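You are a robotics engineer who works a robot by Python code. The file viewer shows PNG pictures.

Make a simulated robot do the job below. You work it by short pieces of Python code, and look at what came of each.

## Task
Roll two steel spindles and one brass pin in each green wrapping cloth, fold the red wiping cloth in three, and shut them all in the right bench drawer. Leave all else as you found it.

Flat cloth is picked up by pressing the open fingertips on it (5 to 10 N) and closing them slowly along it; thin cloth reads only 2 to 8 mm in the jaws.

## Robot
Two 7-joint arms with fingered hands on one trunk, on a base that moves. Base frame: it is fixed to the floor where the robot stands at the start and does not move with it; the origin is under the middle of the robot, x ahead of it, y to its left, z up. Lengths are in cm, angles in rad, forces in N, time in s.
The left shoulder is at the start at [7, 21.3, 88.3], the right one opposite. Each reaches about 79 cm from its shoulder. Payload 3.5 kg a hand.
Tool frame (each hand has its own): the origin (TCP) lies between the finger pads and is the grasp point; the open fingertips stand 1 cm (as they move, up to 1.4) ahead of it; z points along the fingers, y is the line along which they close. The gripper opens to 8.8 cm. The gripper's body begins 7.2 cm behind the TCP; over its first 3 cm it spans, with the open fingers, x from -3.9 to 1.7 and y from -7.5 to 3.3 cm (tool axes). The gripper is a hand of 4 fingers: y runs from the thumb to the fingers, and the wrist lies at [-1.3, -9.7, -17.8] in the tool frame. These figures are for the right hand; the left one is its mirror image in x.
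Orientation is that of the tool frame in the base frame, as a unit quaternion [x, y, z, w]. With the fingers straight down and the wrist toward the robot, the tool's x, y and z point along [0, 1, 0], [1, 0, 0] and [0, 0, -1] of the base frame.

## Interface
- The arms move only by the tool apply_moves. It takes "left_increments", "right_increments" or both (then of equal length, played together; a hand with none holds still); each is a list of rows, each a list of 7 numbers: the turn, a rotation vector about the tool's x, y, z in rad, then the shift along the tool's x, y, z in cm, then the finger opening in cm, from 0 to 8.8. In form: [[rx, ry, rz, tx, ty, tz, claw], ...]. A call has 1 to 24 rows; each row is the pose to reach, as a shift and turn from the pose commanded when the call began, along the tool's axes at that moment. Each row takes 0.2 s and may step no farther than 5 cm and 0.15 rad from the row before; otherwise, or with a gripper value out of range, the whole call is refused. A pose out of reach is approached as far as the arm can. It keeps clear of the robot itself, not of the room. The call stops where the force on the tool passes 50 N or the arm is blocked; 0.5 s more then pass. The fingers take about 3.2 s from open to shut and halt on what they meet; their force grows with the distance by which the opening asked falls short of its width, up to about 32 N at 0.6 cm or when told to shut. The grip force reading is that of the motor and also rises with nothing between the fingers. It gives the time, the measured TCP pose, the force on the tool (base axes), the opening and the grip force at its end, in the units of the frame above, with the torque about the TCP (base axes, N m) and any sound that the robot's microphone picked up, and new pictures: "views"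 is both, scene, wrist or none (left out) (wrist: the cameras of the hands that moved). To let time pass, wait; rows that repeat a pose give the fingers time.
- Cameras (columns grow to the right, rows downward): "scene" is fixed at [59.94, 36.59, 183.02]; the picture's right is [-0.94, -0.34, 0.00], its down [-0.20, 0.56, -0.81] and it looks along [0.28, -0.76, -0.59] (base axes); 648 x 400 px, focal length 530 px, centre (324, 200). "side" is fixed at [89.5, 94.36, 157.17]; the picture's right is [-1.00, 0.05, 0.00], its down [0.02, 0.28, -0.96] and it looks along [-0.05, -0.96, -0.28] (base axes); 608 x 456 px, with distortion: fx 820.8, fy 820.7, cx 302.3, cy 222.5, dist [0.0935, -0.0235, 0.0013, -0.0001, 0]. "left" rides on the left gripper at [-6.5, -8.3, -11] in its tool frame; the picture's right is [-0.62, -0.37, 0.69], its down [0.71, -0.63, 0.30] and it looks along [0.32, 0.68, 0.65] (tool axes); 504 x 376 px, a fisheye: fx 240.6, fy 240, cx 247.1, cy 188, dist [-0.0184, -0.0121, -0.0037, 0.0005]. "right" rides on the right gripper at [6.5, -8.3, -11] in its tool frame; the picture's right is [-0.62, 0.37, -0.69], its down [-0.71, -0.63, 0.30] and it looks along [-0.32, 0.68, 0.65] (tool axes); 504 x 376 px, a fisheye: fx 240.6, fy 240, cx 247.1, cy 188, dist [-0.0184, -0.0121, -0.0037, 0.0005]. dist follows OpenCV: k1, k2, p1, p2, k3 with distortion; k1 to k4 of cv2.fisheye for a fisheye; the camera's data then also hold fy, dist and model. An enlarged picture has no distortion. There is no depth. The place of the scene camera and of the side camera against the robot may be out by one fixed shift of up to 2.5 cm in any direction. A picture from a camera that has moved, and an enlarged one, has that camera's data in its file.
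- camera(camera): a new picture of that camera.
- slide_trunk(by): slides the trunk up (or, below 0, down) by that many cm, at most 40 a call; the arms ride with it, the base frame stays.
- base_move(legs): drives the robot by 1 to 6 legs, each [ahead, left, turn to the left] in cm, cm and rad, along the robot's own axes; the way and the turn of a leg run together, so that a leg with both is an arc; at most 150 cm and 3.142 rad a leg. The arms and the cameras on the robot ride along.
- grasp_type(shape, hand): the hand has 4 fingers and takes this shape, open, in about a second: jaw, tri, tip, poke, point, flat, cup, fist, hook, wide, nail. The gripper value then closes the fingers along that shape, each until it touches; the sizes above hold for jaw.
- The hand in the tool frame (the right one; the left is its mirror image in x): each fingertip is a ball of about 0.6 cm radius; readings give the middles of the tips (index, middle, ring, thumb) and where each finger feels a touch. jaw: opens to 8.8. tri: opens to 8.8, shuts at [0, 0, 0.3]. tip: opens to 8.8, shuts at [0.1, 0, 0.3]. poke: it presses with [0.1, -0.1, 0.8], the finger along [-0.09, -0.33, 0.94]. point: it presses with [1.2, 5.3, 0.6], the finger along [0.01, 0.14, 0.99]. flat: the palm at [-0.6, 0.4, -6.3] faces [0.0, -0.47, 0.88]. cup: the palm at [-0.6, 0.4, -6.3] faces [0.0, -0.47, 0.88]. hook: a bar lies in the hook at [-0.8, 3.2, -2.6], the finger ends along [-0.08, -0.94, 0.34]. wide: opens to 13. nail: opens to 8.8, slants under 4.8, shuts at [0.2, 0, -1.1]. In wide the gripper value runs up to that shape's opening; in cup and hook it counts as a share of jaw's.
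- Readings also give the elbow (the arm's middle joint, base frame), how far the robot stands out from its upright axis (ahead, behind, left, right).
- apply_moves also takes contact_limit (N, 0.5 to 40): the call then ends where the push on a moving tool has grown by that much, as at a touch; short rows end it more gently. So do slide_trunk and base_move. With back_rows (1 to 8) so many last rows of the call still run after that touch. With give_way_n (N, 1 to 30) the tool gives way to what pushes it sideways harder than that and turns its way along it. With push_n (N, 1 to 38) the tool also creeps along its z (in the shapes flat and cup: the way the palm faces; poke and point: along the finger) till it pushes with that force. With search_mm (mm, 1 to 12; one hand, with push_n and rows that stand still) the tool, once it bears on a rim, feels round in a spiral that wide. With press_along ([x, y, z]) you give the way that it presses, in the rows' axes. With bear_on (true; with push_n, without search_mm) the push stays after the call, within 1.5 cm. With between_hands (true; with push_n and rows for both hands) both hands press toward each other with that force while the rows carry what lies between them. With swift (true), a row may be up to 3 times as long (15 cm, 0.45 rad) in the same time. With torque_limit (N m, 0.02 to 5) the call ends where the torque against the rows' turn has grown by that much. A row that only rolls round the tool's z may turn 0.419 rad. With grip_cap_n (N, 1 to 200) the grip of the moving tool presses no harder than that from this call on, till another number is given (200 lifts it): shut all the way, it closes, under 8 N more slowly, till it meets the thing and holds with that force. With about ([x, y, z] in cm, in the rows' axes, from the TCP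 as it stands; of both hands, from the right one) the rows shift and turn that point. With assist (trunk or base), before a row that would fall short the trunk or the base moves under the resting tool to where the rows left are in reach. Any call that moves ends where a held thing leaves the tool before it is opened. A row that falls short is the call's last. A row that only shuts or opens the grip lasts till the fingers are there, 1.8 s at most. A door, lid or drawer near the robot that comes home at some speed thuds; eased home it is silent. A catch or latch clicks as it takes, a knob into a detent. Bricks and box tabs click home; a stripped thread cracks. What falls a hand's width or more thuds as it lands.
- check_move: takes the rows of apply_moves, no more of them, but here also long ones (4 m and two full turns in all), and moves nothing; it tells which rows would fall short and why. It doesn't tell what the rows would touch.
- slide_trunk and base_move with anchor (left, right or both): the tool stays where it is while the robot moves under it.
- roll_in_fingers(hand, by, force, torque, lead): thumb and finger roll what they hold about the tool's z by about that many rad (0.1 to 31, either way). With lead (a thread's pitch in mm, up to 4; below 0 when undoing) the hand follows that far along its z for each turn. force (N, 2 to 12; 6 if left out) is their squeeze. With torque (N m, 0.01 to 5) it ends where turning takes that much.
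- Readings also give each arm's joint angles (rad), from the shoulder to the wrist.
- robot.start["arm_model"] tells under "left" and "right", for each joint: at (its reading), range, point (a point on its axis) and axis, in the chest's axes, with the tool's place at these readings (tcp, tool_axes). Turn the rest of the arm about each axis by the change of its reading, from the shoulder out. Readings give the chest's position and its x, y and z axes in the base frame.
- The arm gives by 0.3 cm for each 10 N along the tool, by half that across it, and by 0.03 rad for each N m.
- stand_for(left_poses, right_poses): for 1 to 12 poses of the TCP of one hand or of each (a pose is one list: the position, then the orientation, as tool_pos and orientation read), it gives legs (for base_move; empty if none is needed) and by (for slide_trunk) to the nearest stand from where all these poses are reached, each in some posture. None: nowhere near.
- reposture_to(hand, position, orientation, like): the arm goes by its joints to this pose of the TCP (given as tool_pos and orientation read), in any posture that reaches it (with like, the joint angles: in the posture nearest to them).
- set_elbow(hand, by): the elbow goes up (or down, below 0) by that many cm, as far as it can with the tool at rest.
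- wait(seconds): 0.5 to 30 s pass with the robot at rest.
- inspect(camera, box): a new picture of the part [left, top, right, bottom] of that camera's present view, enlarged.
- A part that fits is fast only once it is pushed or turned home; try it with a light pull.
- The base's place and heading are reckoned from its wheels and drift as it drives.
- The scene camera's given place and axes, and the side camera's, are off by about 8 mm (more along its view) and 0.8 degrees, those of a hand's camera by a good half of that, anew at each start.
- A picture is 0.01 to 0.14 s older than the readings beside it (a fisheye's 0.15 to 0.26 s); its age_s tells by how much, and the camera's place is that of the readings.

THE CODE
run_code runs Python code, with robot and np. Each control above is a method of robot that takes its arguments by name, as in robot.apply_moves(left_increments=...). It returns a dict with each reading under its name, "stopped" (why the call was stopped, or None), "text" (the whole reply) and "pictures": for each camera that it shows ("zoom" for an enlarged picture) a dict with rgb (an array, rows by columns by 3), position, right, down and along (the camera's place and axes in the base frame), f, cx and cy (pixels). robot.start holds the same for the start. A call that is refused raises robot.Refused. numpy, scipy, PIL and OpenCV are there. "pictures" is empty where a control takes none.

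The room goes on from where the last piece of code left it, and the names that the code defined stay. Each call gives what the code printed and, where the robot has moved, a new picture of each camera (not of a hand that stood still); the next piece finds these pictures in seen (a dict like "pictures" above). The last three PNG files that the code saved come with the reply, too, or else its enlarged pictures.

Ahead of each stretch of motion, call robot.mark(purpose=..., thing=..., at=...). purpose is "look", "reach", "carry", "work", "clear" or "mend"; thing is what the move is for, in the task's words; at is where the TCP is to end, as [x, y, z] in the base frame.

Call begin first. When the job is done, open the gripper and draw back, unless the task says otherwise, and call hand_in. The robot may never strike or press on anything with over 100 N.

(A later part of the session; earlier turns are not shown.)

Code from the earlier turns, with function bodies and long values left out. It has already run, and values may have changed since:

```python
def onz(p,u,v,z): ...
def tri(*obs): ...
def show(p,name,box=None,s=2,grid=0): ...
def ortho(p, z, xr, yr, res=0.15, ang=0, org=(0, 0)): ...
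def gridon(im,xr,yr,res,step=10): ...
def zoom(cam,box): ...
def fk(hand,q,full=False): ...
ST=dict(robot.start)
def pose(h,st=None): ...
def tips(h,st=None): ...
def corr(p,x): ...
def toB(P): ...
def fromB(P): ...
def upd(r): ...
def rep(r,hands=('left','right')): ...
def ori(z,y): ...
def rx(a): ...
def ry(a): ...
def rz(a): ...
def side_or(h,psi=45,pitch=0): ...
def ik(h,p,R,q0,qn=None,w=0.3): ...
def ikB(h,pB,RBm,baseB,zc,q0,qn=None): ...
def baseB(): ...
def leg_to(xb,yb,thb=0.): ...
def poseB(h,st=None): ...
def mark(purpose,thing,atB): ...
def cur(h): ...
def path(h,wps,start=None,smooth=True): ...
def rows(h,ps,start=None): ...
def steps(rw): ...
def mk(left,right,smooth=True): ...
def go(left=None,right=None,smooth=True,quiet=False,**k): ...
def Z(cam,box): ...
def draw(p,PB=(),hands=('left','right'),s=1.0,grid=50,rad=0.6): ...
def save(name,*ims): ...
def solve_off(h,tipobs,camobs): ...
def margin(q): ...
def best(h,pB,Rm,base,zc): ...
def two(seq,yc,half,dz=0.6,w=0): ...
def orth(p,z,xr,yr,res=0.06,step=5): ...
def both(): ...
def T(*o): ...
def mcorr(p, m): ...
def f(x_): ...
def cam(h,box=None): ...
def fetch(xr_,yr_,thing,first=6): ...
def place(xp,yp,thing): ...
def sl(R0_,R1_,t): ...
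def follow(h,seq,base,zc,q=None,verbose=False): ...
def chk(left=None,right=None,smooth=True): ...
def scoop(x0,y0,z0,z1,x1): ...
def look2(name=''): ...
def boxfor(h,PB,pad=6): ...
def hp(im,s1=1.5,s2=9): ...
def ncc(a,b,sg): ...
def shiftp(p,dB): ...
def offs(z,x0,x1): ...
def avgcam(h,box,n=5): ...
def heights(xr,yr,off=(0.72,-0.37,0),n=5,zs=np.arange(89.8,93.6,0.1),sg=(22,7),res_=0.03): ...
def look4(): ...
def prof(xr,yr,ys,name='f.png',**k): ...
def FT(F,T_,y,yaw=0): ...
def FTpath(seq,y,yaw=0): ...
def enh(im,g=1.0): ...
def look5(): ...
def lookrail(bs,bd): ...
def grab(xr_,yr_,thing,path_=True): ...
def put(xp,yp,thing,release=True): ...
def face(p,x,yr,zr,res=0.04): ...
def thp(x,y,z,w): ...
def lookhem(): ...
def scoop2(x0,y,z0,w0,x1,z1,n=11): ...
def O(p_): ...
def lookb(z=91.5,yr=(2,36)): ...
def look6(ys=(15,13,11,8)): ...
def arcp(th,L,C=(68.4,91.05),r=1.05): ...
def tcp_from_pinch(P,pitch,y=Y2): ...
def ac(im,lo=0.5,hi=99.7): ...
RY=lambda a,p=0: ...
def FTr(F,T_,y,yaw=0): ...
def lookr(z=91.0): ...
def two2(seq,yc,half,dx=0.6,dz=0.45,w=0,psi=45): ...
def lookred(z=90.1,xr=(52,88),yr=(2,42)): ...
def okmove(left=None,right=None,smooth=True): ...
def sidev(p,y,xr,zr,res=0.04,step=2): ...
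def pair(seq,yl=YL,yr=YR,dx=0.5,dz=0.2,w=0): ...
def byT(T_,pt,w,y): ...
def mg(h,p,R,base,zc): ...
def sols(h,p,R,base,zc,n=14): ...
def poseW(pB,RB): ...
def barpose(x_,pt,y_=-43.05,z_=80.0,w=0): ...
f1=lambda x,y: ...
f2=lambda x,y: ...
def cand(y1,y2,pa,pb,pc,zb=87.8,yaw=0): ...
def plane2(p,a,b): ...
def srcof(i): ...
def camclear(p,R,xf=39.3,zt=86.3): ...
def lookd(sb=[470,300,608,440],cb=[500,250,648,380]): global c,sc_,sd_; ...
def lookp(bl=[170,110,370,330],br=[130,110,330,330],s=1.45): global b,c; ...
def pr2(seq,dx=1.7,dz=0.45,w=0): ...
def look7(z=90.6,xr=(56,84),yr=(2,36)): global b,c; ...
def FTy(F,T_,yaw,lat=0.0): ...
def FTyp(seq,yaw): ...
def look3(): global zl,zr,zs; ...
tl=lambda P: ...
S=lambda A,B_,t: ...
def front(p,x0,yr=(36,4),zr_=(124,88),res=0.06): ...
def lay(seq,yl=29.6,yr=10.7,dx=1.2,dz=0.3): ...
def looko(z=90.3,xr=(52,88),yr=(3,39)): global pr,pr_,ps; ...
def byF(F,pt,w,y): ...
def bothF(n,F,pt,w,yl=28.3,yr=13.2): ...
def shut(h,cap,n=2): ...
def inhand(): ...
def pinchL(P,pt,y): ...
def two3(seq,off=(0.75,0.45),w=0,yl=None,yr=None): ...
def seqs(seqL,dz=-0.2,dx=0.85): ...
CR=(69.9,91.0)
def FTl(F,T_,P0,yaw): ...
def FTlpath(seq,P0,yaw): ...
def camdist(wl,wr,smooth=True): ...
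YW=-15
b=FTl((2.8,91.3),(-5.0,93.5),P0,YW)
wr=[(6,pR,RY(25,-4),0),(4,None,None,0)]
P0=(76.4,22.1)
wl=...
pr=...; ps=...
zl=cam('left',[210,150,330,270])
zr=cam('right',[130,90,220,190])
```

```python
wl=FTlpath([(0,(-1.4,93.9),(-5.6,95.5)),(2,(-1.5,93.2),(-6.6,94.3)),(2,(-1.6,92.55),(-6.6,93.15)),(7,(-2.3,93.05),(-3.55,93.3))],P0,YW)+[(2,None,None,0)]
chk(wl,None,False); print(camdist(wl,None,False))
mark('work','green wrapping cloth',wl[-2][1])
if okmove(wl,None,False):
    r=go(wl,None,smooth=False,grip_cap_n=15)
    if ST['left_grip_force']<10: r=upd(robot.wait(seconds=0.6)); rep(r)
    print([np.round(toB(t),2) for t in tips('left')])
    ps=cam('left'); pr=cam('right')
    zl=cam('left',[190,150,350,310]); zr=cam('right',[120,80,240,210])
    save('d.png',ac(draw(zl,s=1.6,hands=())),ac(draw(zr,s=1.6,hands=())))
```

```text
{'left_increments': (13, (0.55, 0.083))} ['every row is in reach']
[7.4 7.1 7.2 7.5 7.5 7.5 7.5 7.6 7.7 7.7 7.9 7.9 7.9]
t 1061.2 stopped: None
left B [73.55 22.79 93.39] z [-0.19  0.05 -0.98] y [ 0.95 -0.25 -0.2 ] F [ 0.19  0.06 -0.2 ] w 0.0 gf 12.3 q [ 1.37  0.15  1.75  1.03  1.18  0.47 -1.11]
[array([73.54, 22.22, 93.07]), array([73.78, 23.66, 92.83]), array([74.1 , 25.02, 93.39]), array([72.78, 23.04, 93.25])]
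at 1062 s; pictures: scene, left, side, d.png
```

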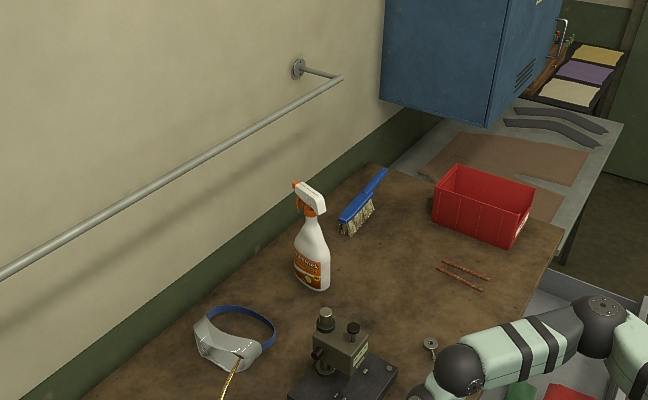

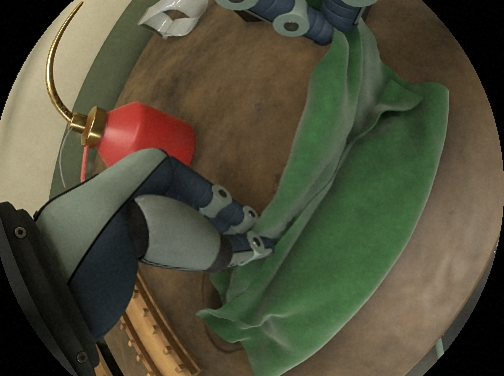

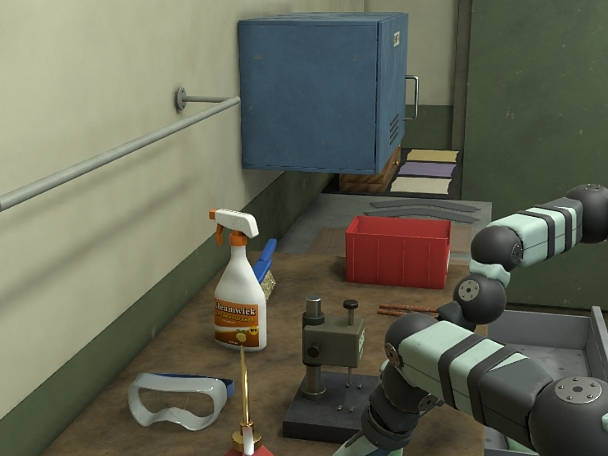

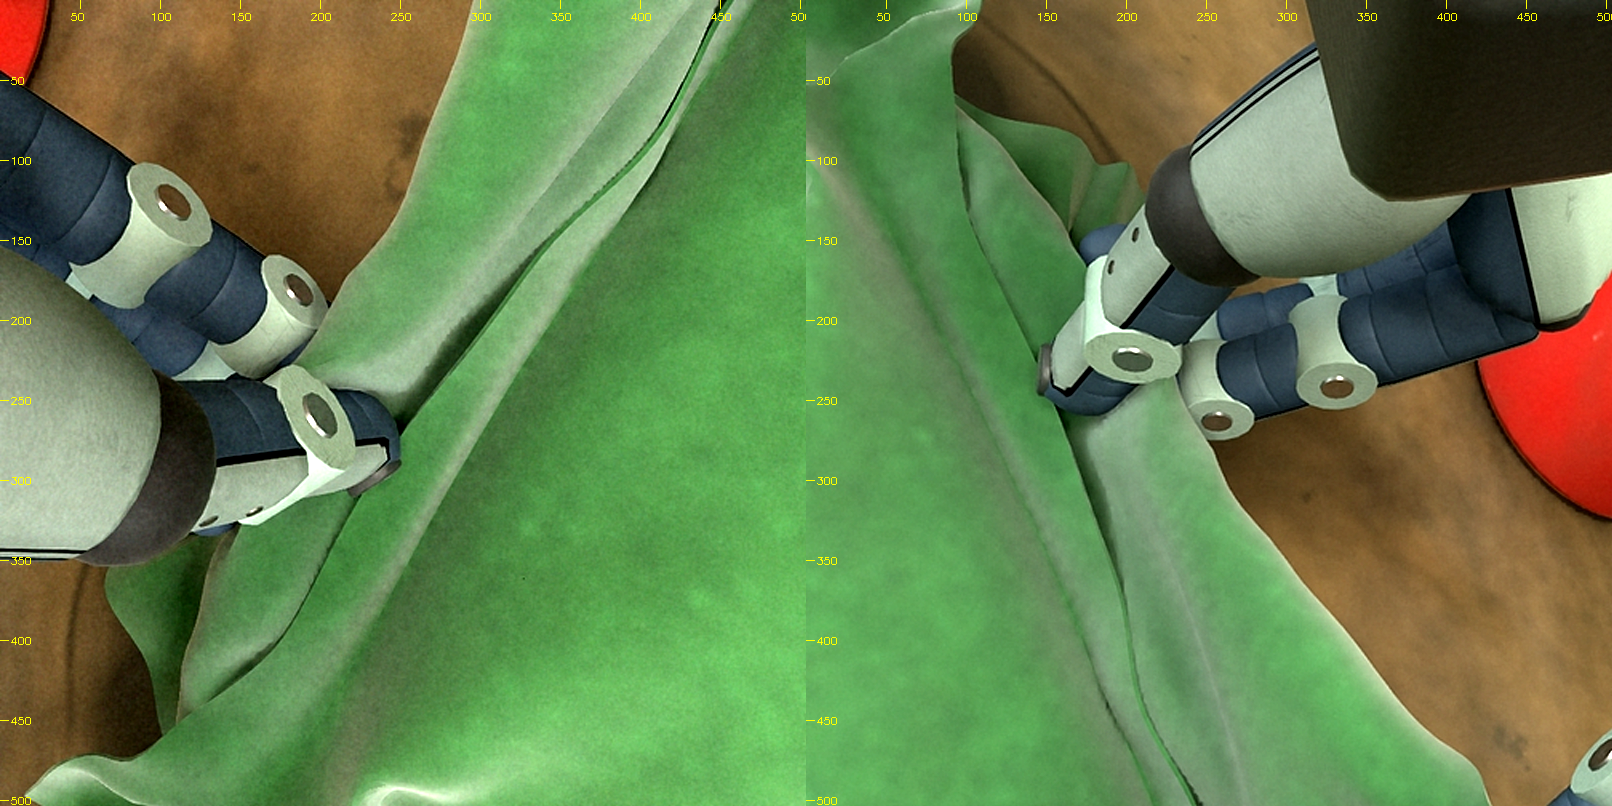

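```python
def pinchY(P,pt,y,yaw):
    R=RY(yaw,pt); return np.array([P[0],y,P[1]])-0.3*R[:,2],R
wl=[];wr=[]
for k,(thl,thr,Ll,yl,ptl,ptr) in enumerate([(56,92,5.4,22.9,10,-5),(68,100,5.6,23.1,8,-6),(82,109,5.7,23.4,5,-8),(96,118,5.8,23.7,2,-10),(110,127,5.8,23.9,-1,-12),(124,136,5.9,24.0,-4,-14),(136,144,6.0,24.0,-6,-15)]):
    wl.append((1,)+pinchY(arcp(thl,Ll,(69.8,91.1)),ptl,yl,-15)+(0,)); wr.append((1,)+pinchY(arcp(thr,9.8,CR),ptr,12.05,25-k)+(0,))
    print(np.round(wl[-1][1],2),np.round(wr[-1][1],2),np.linalg.norm(wl[-1][1]-wr[-1][1]).round(1))
chk(wl,wr,False); print(camdist(wl,wr,False))
mark('work','green wrapping cloth',wl[-1][1])
if okmove(wl,wr,False):
    r=go(wl,wr,smooth=False)
    ps=cam('left'); pr=cam('right')
    zl=cam('left',[170,120,410,360]); zr=cam('right',[90,10,290,230])
    save('d.png',ac(draw(zl,s=1.6,hands=())),ac(draw(zr,s=1.6,hands=())))
    save('e.png',ac(orth(ps,91.8,(60,82),(6,36),0.04,2)),ac(orth(pr,91.7,(60,82),(6,36),0.04,2)))
```

```text
[73.17 22.89 94.43] [70.64 12.04 99.44] 12.2
[72.44 23.09 95.04] [69.52 12.04 99.33] 12.2
[71.45 23.39 95.41] [68.31 12.03 99.02] 12.3
[70.43 23.7  95.53] [67.19 12.03 98.53] 12.5
[69.49 23.9  95.32] [66.18 12.03 97.89] 12.6
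[68.62 24.01 94.99] [65.3  12.03 97.12] 12.6
[67.98 24.01 94.59] [64.65 12.02 96.35] 12.6
{'left_increments': (7, (1.12, 0.052)), 'right_increments': (7, (1.25, 0.039))} ['every row is in reach']
[7.8 7.8 7.8 7.8 7.8 7.6 7.4]
t 1064.0 stopped: None
left B [67.99 24.04 94.54] z [ 0.1  -0.03 -0.99] y [ 0.96 -0.26  0.11] F [ 1.18 -0.49  0.  ] w 0.0 gf 14.8 q [ 1.25  0.46  1.72  1.75  1.03  0.87 -0.9 ]
right B [64.62 12.04 96.31] z [ 0.25  0.08 -0.97] y [0.91 0.31 0.26] F [-0.7 -0.1 -0.4] w 0.37 gf 14.6 q [ 1.35  0.81  1.46  2.1   0.58  0.9  -1.13]
at 1064 s; pictures: scene, right, left, side, d.png, e.png
```

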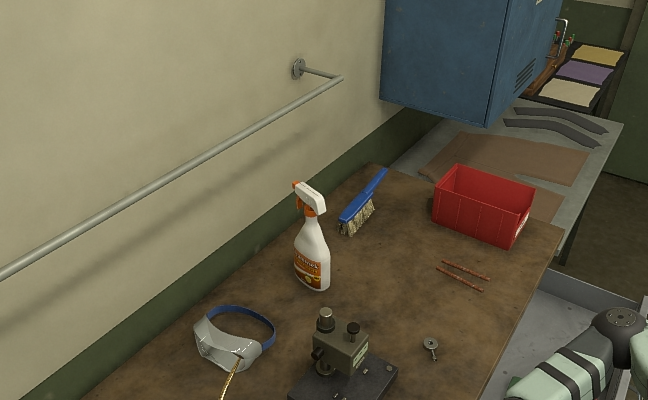

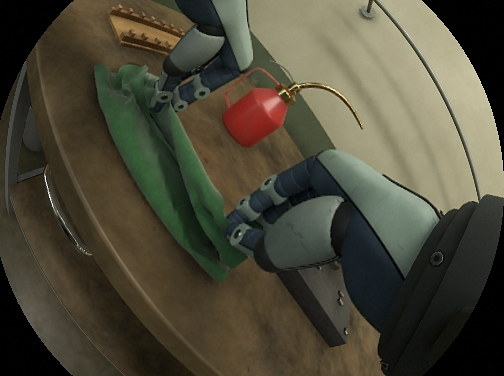

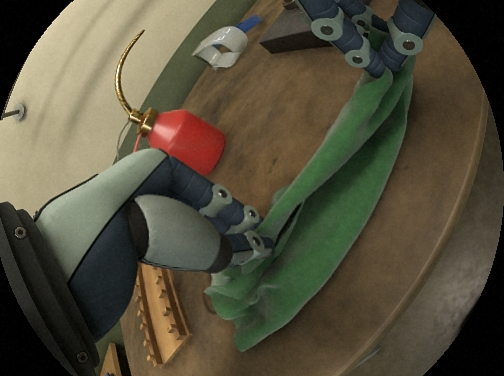

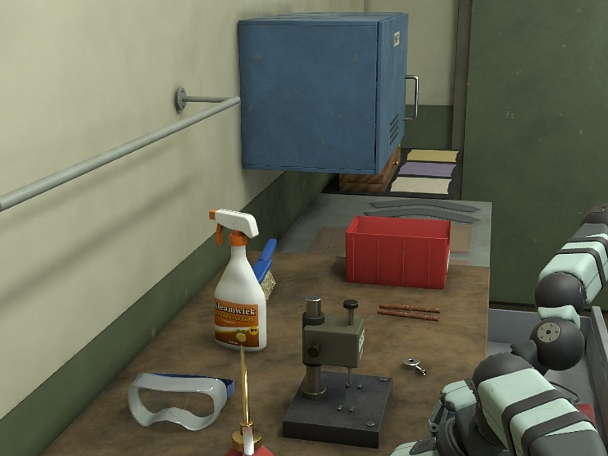

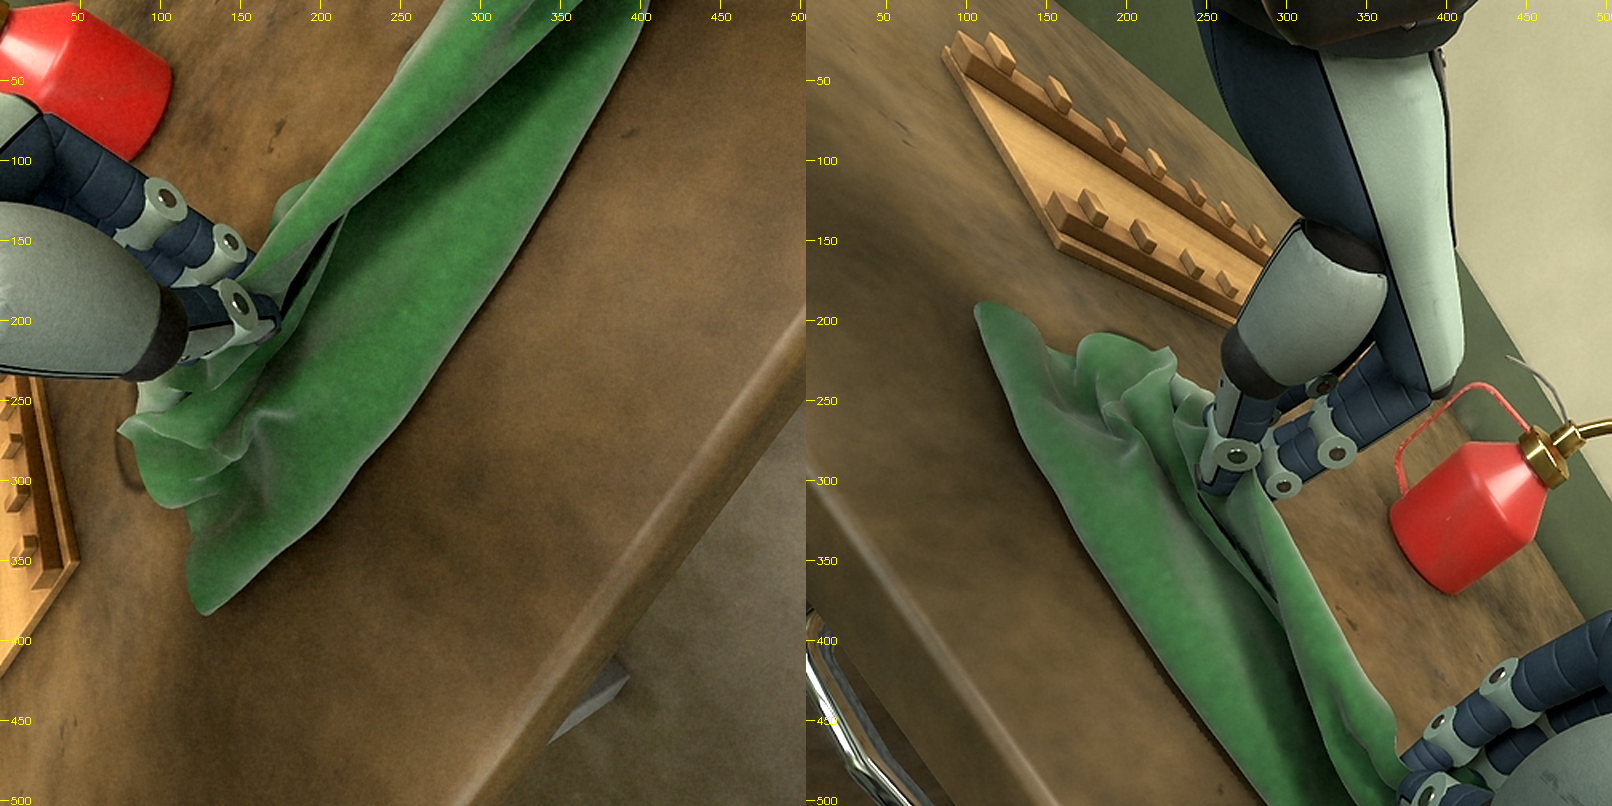

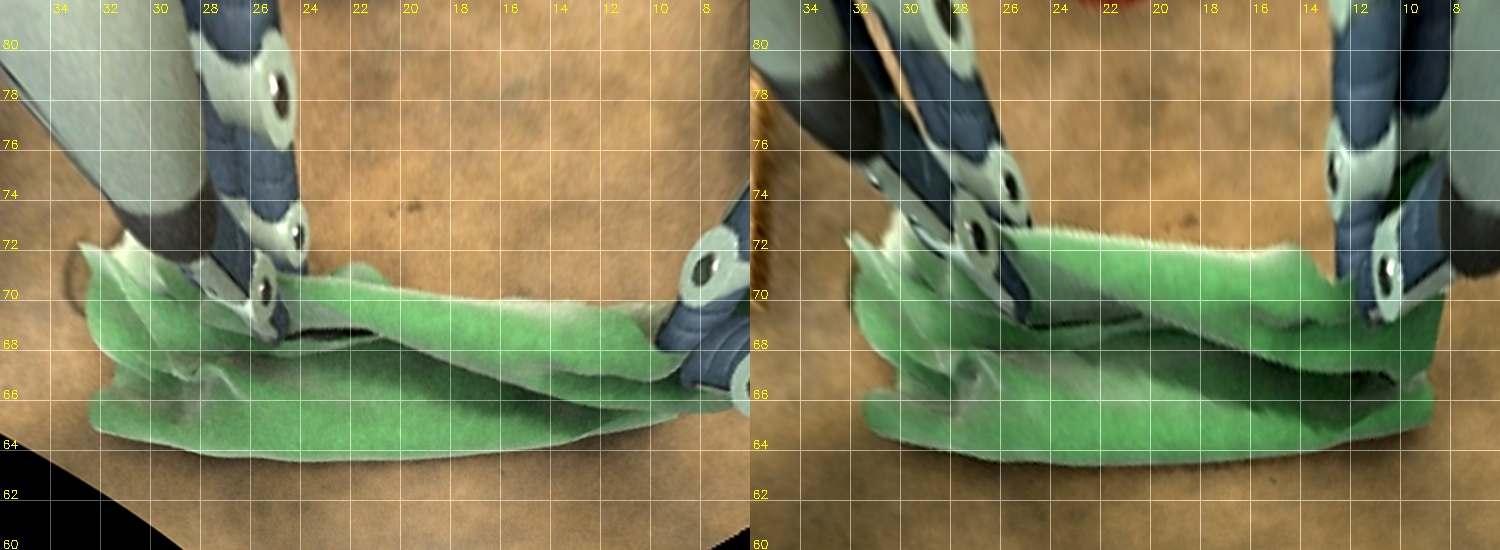

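```python
zl=cam('left',[195,170,335,310]); zr=cam('right',[110,50,220,170])
save('d.png',ac(draw(zl,s=1.6,hands=())),ac(draw(zr,s=1.6,hands=())))
zl2=cam('left',[260,50,420,230]); zr2=cam('right',[160,130,290,290])
save('e.png',ac(draw(zl2,s=1.6,hands=())),ac(draw(zr2,s=1.6,hands=())))
print(toB(ps['position']),toB(pr['position']))
print([np.round(toB(t),2) for t in tips('left')],[np.round(toB(t),2) for t in tips('right')])
```

```text
[ 57.57  20.25 104.34] [ 52.21  14.66 104.74]
[array([67.95, 23.46, 94.29]), array([68.21, 24.82, 94.11]), array([68.53, 26.27, 94.53]), array([67.3 , 24.27, 94.16])] [array([65.21, 12.72, 96.23]), array([65.51, 11.39, 96.32]), array([65.64,  9.88, 96.32]), array([64.61, 12.2 , 96.3 ])]
at 1064 s; pictures: d.png, e.png
```

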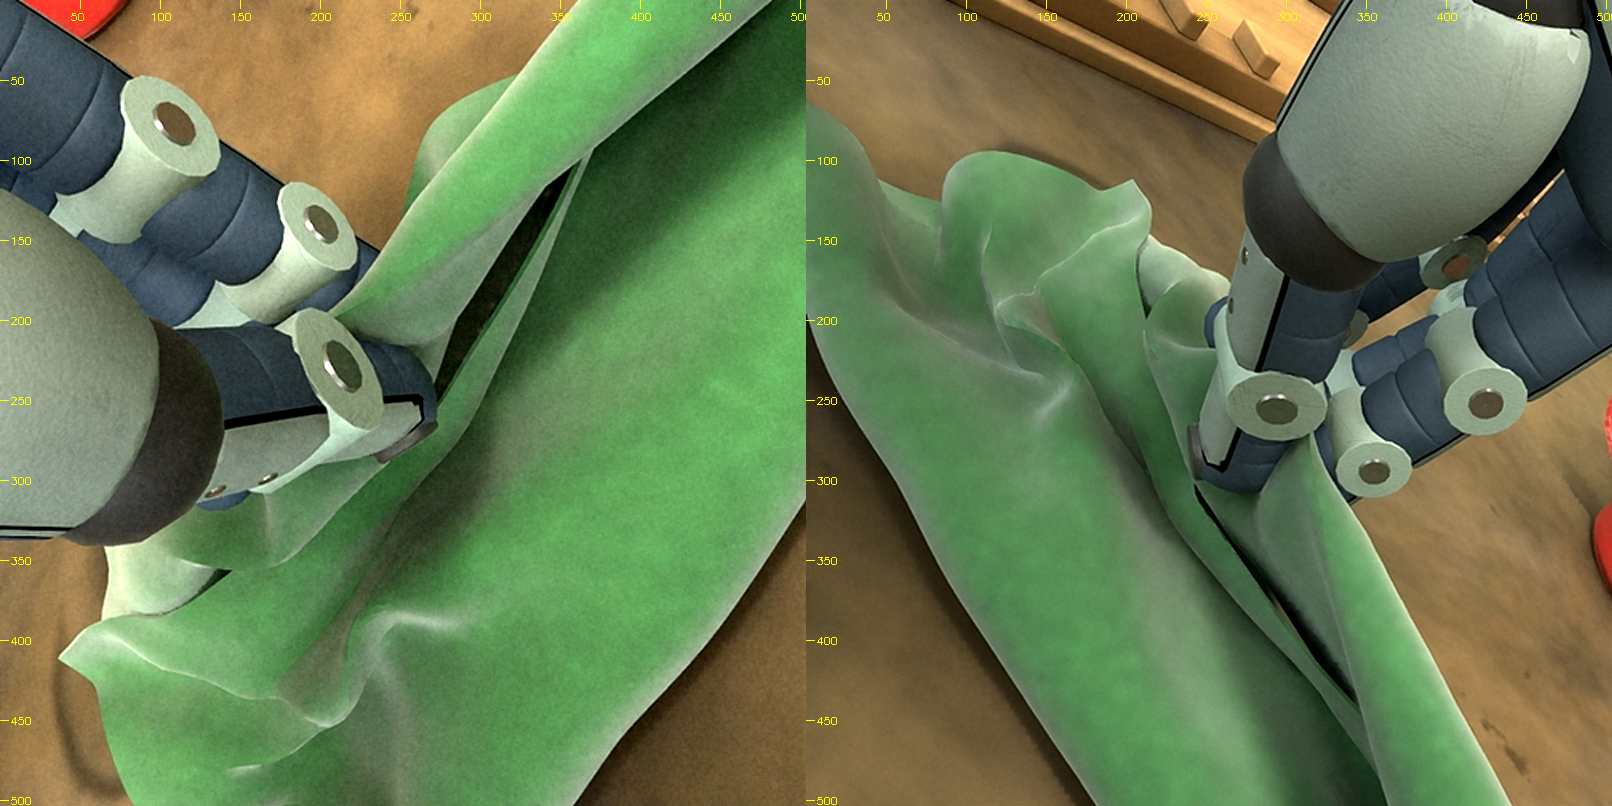

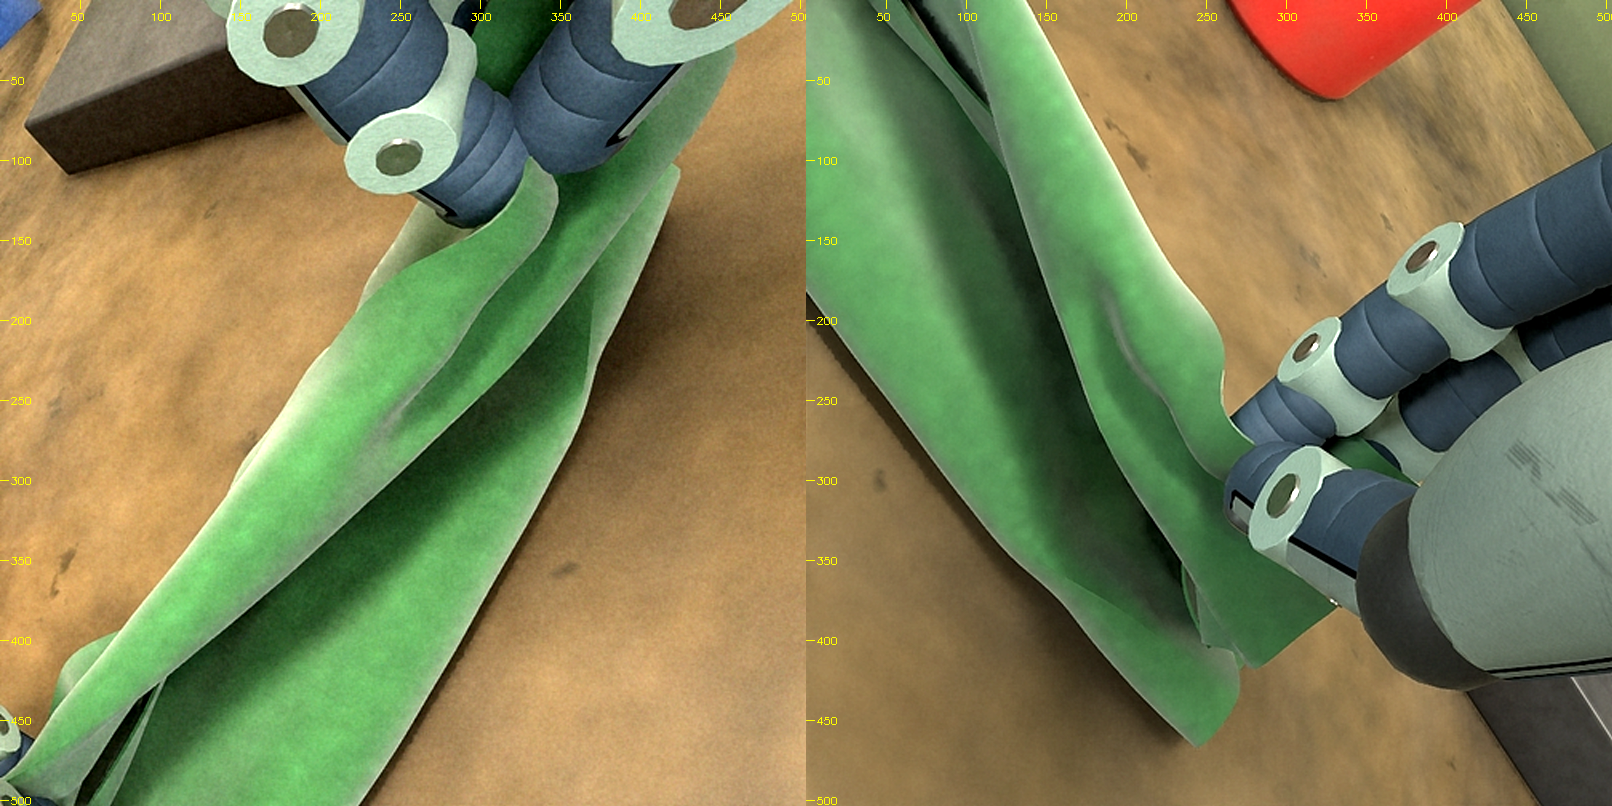

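```python
sl_=[((67.2,94.1),-7),((66.6,93.9),-8),((66.1,93.6),-9),((65.6,93.3),-10),((65.2,93.1),-10),((65.0,93.0),-10)]
sr_=[((63.7,95.4),-16),((62.8,94.7),-17),((62.0,93.9),-18),((61.4,93.0),-18),((61.0,92.2),-18),((60.9,91.6),-18)]
wl=[(1,)+pinchY(P,pt,24.05,-15)+(0,) for P,pt in sl_]; wr=[(1,)+pinchY(P,pt,12.05,19-1.5*k)+(0,) for k,(P,pt) in enumerate(sr_)]
chk(wl,wr,False); print(camdist(wl,wr,False))
mark('work','green wrapping cloth',wr[-1][1])
if okmove(wl,wr,False):
    r=go(wl,wr,smooth=False)
    ps=cam('left'); pr=cam('right')
    zl=cam('left',[170,40,440,330]); zr=cam('right',[70,10,300,290])
    save('d.png',ac(draw(zl,s=1.6,hands=())),ac(draw(zr,s=1.6,hands=())))
    save('e.png',ac(orth(ps,91.8,(56,76),(6,36),0.04,2)),ac(orth(pr,91.7,(56,76),(6,36),0.04,2)))
```

```text
{'left_increments': (6, (0.84, 0.017)), 'right_increments': (6, (1.17, 0.031))} ['every row is in reach']
[7.7 7.7 7.7 7.5 7.4 7.2]
t 1065.7 stopped: None
left B [64.92 23.99 93.28] z [ 0.17 -0.04 -0.99] y [ 0.95 -0.26  0.17] F [ 1.35 -1.07  0.6 ] w 0.0 gf 14.8 q [ 1.18  0.52  1.68  1.9   0.93  1.02 -0.91]
right B [60.8  12.05 91.92] z [ 0.3   0.07 -0.95] y [0.93 0.19 0.3 ] F [-0.4  0.3 -0.4] w 0.37 gf 15.1 q [ 1.23  0.8   1.23  2.17 -0.04  1.17 -1.49]
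at 1066 s; pictures: scene, right, left, side, d.png, e.png
```

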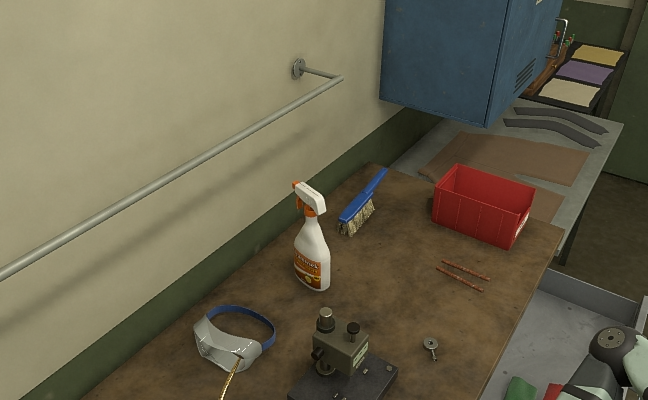

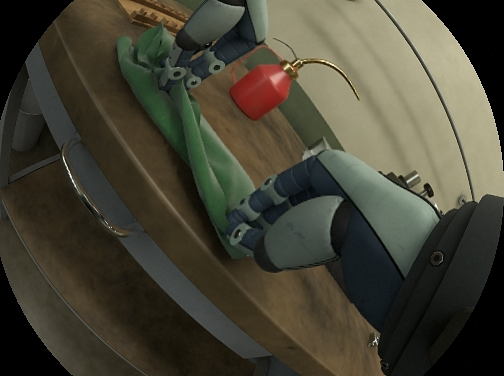

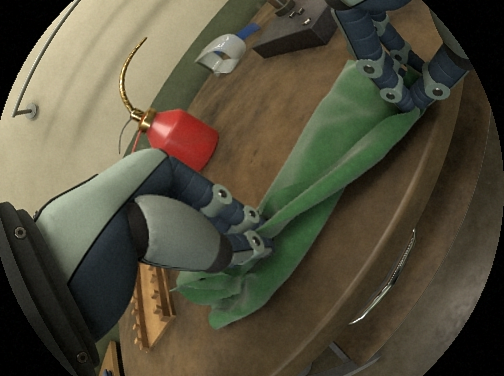

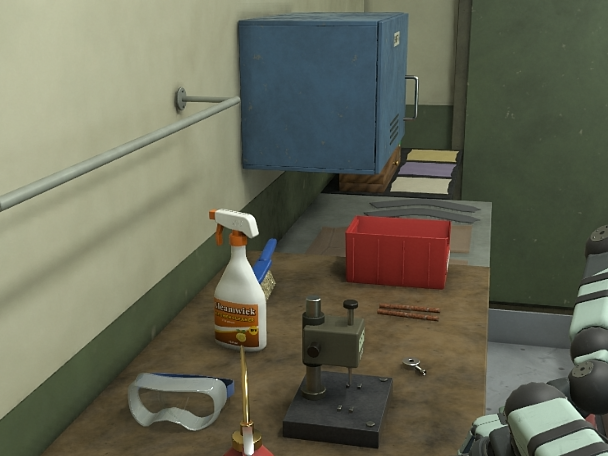

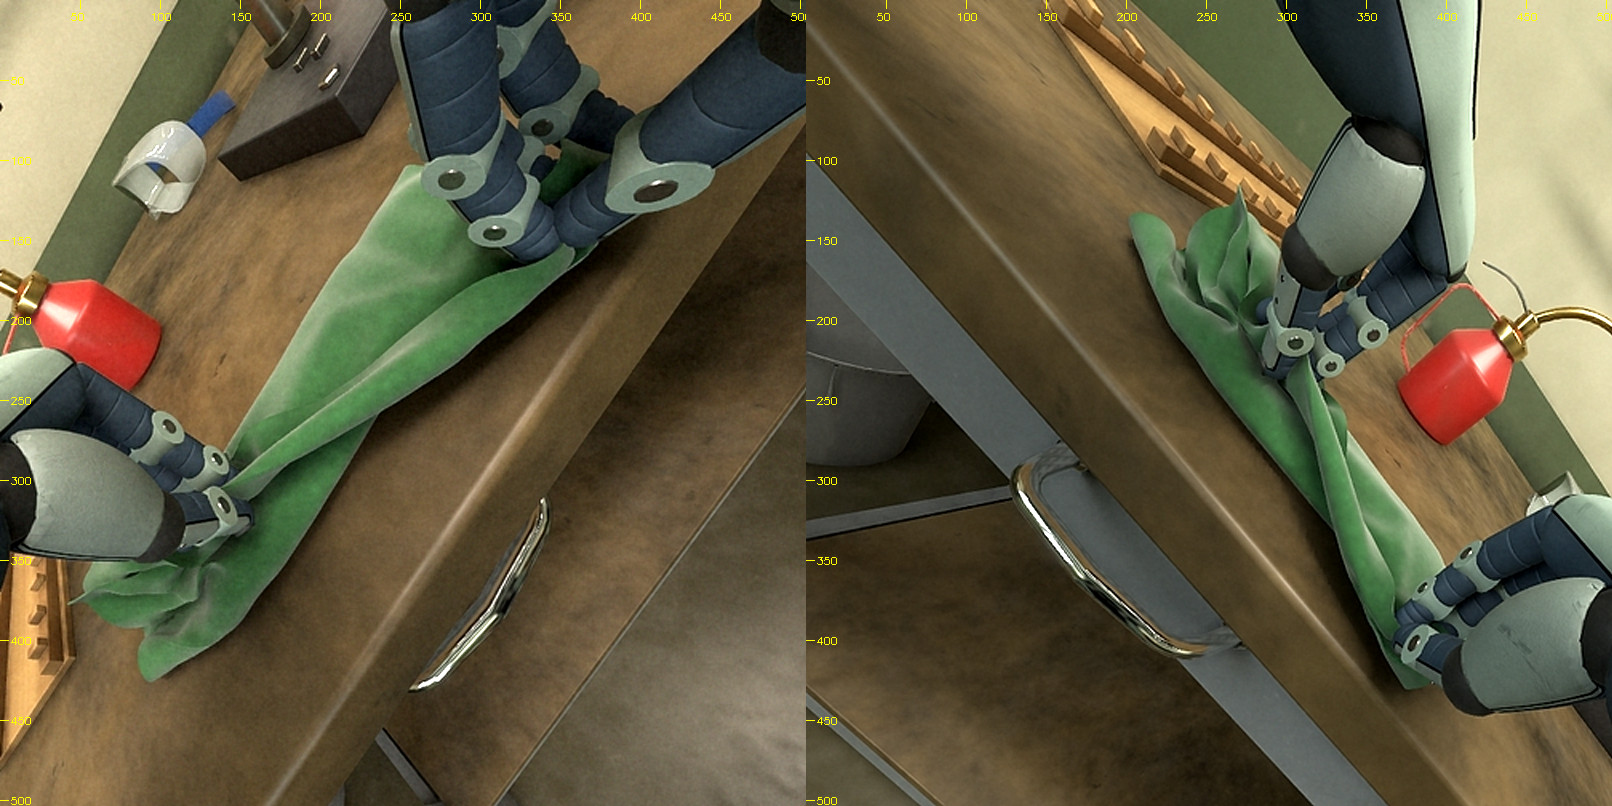

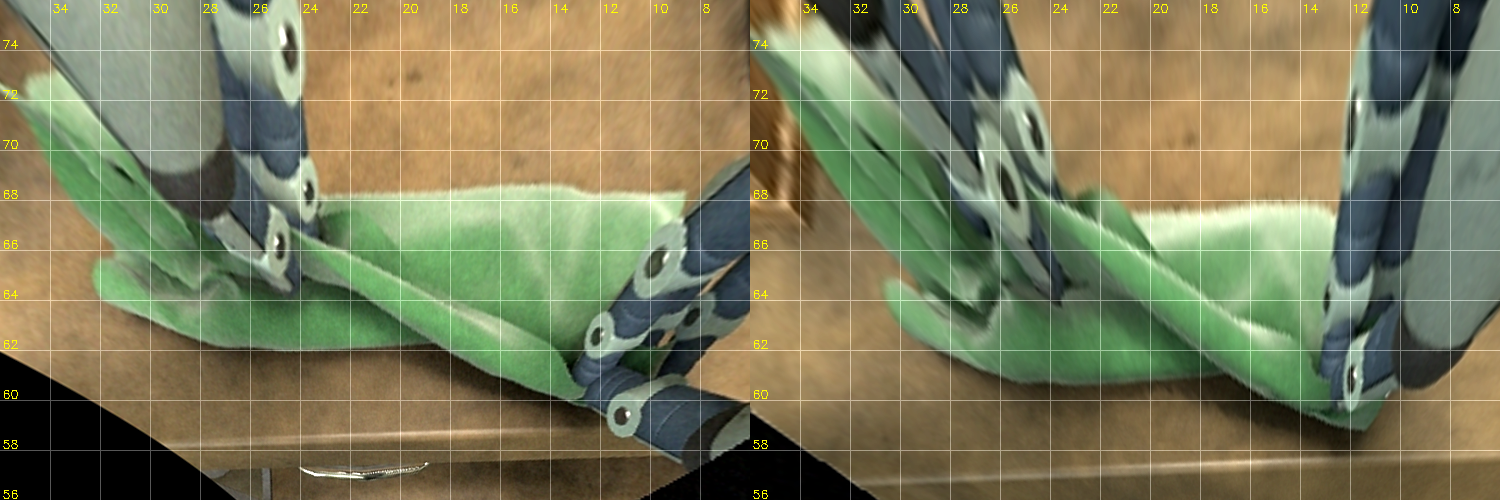

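```python
p0,R0,_=cur('left')
wl=[(1,p0+np.array([0.15*k,0,0.15*k]),R0,w) for k,w in enumerate((0.6,1.2,1.8),1)]
wl+=[(2,p0+np.array([0.8,0.1,3.0]),RY(-15,-7),2.9),(4,(69.5,27.5,100.0),RY(-10,8),4.2)]
chk(wl,None,False); print(camdist(wl,None,False))
mark('reach','green wrapping cloth',wl[-1][1])
if okmove(wl,None,False):
    r=go(wl,None,smooth=False)
    ps=cam('left'); pr=cam('right')
    zl=cam('left',[280,130,480,330]); zr=cam('right',[90,10,240,170])
    save('d.png',ac(draw(zl,s=1.6,hands=())),ac(draw(zr,s=1.6,hands=())))
    save('e.png',ac(orth(ps,92,(56,76),(8,36),0.035,2)),ac(orth(pr,91.9,(56,76),(8,36),0.035,2)))
    print(toB(ps['position']),toB(pr['position']))
```

```text
{'left_increments': (9, (1.58, 0.069))} ['every row is in reach']
[ 7.3  7.5  7.6  8.7  9.8 12.1 14.4 16.7 19. ]
t 1067.9 stopped: None
left B [ 69.58  27.54 100.07] z [-0.13  0.02 -0.99] y [ 0.98 -0.17 -0.13] F [0.7 0.1 0.1] w 4.08 gf 0.1 q [ 1.55  0.4   1.64  1.55  1.32  0.44 -0.67]
[ 62.04  22.48 111.7 ] [48.45 16.07 99.92]
at 1068 s; pictures: scene, left, side, d.png, e.png
```

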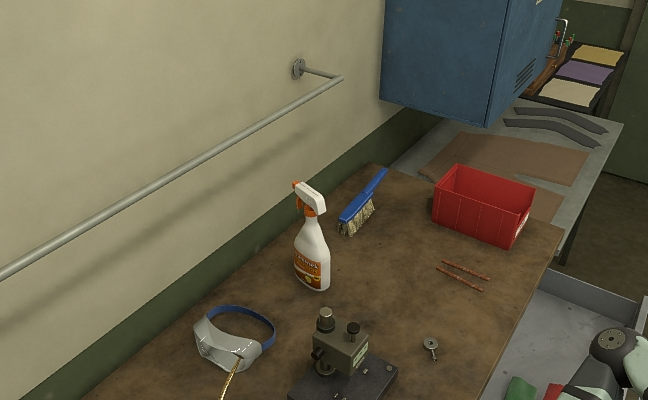

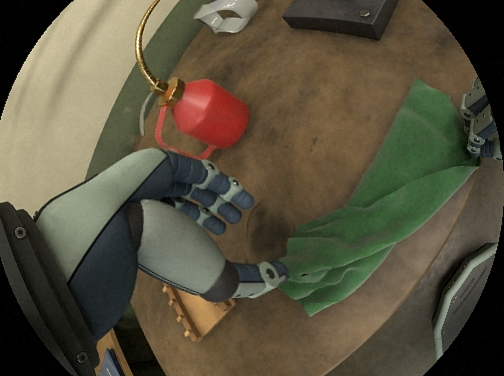

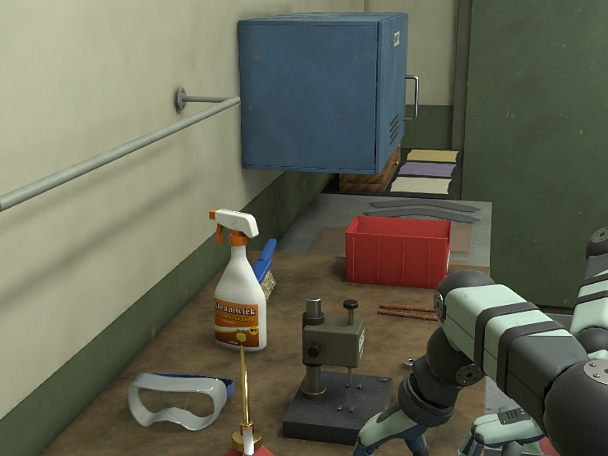

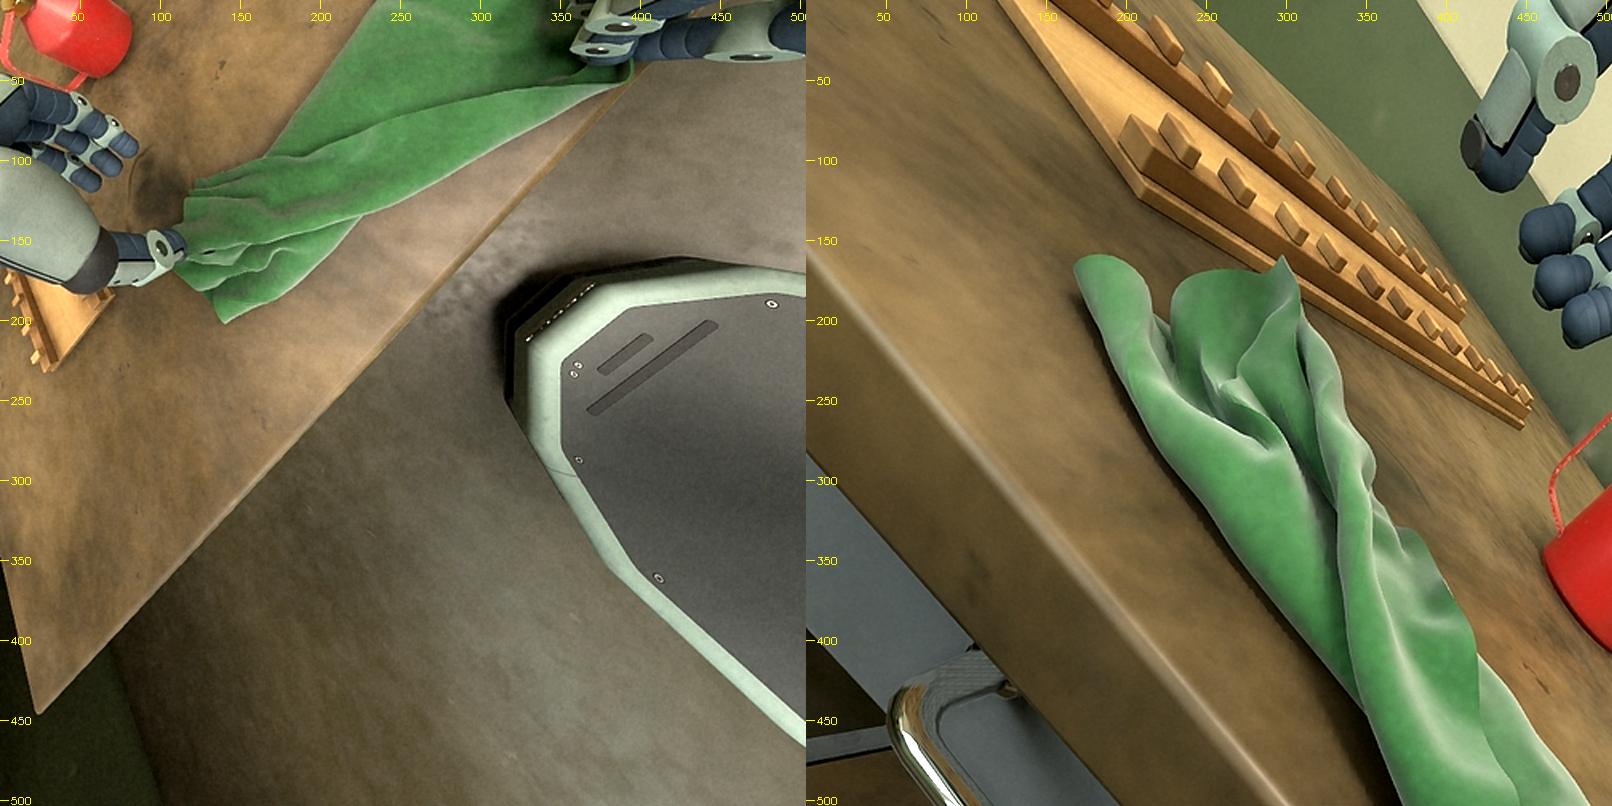

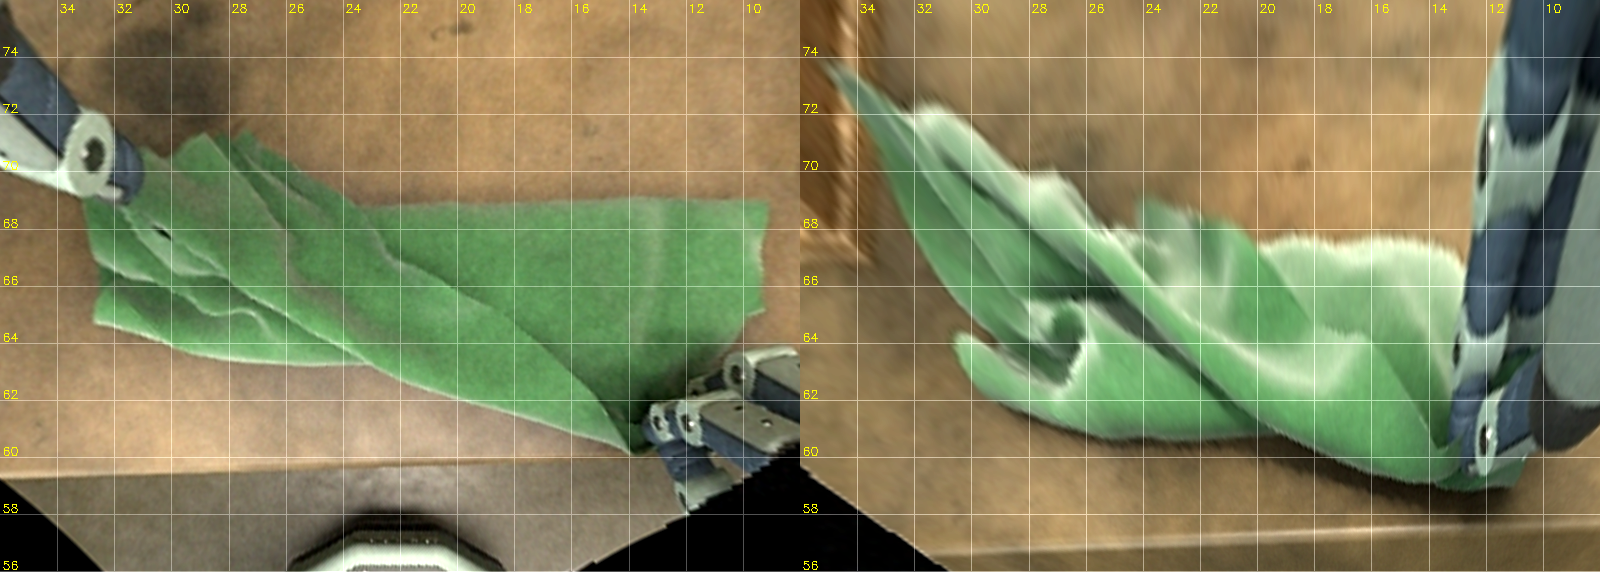

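```python
zl=cam('left',[270,200,370,300]); zr=cam('right',[150,60,220,150])
save('d.png',ac(draw(zl,s=1.7,hands=())),ac(draw(zr,s=1.7,hands=())))
save('e.png',ac(orth(zl,91.8,(62,75),(20,34),0.018,1)))
zs=Z('side',[340,380,500,456]); save('f.png',ac(draw(zs,s=1.6,hands=())))
```

```text
at 1068 s; pictures: d.png, e.png, f.png
```

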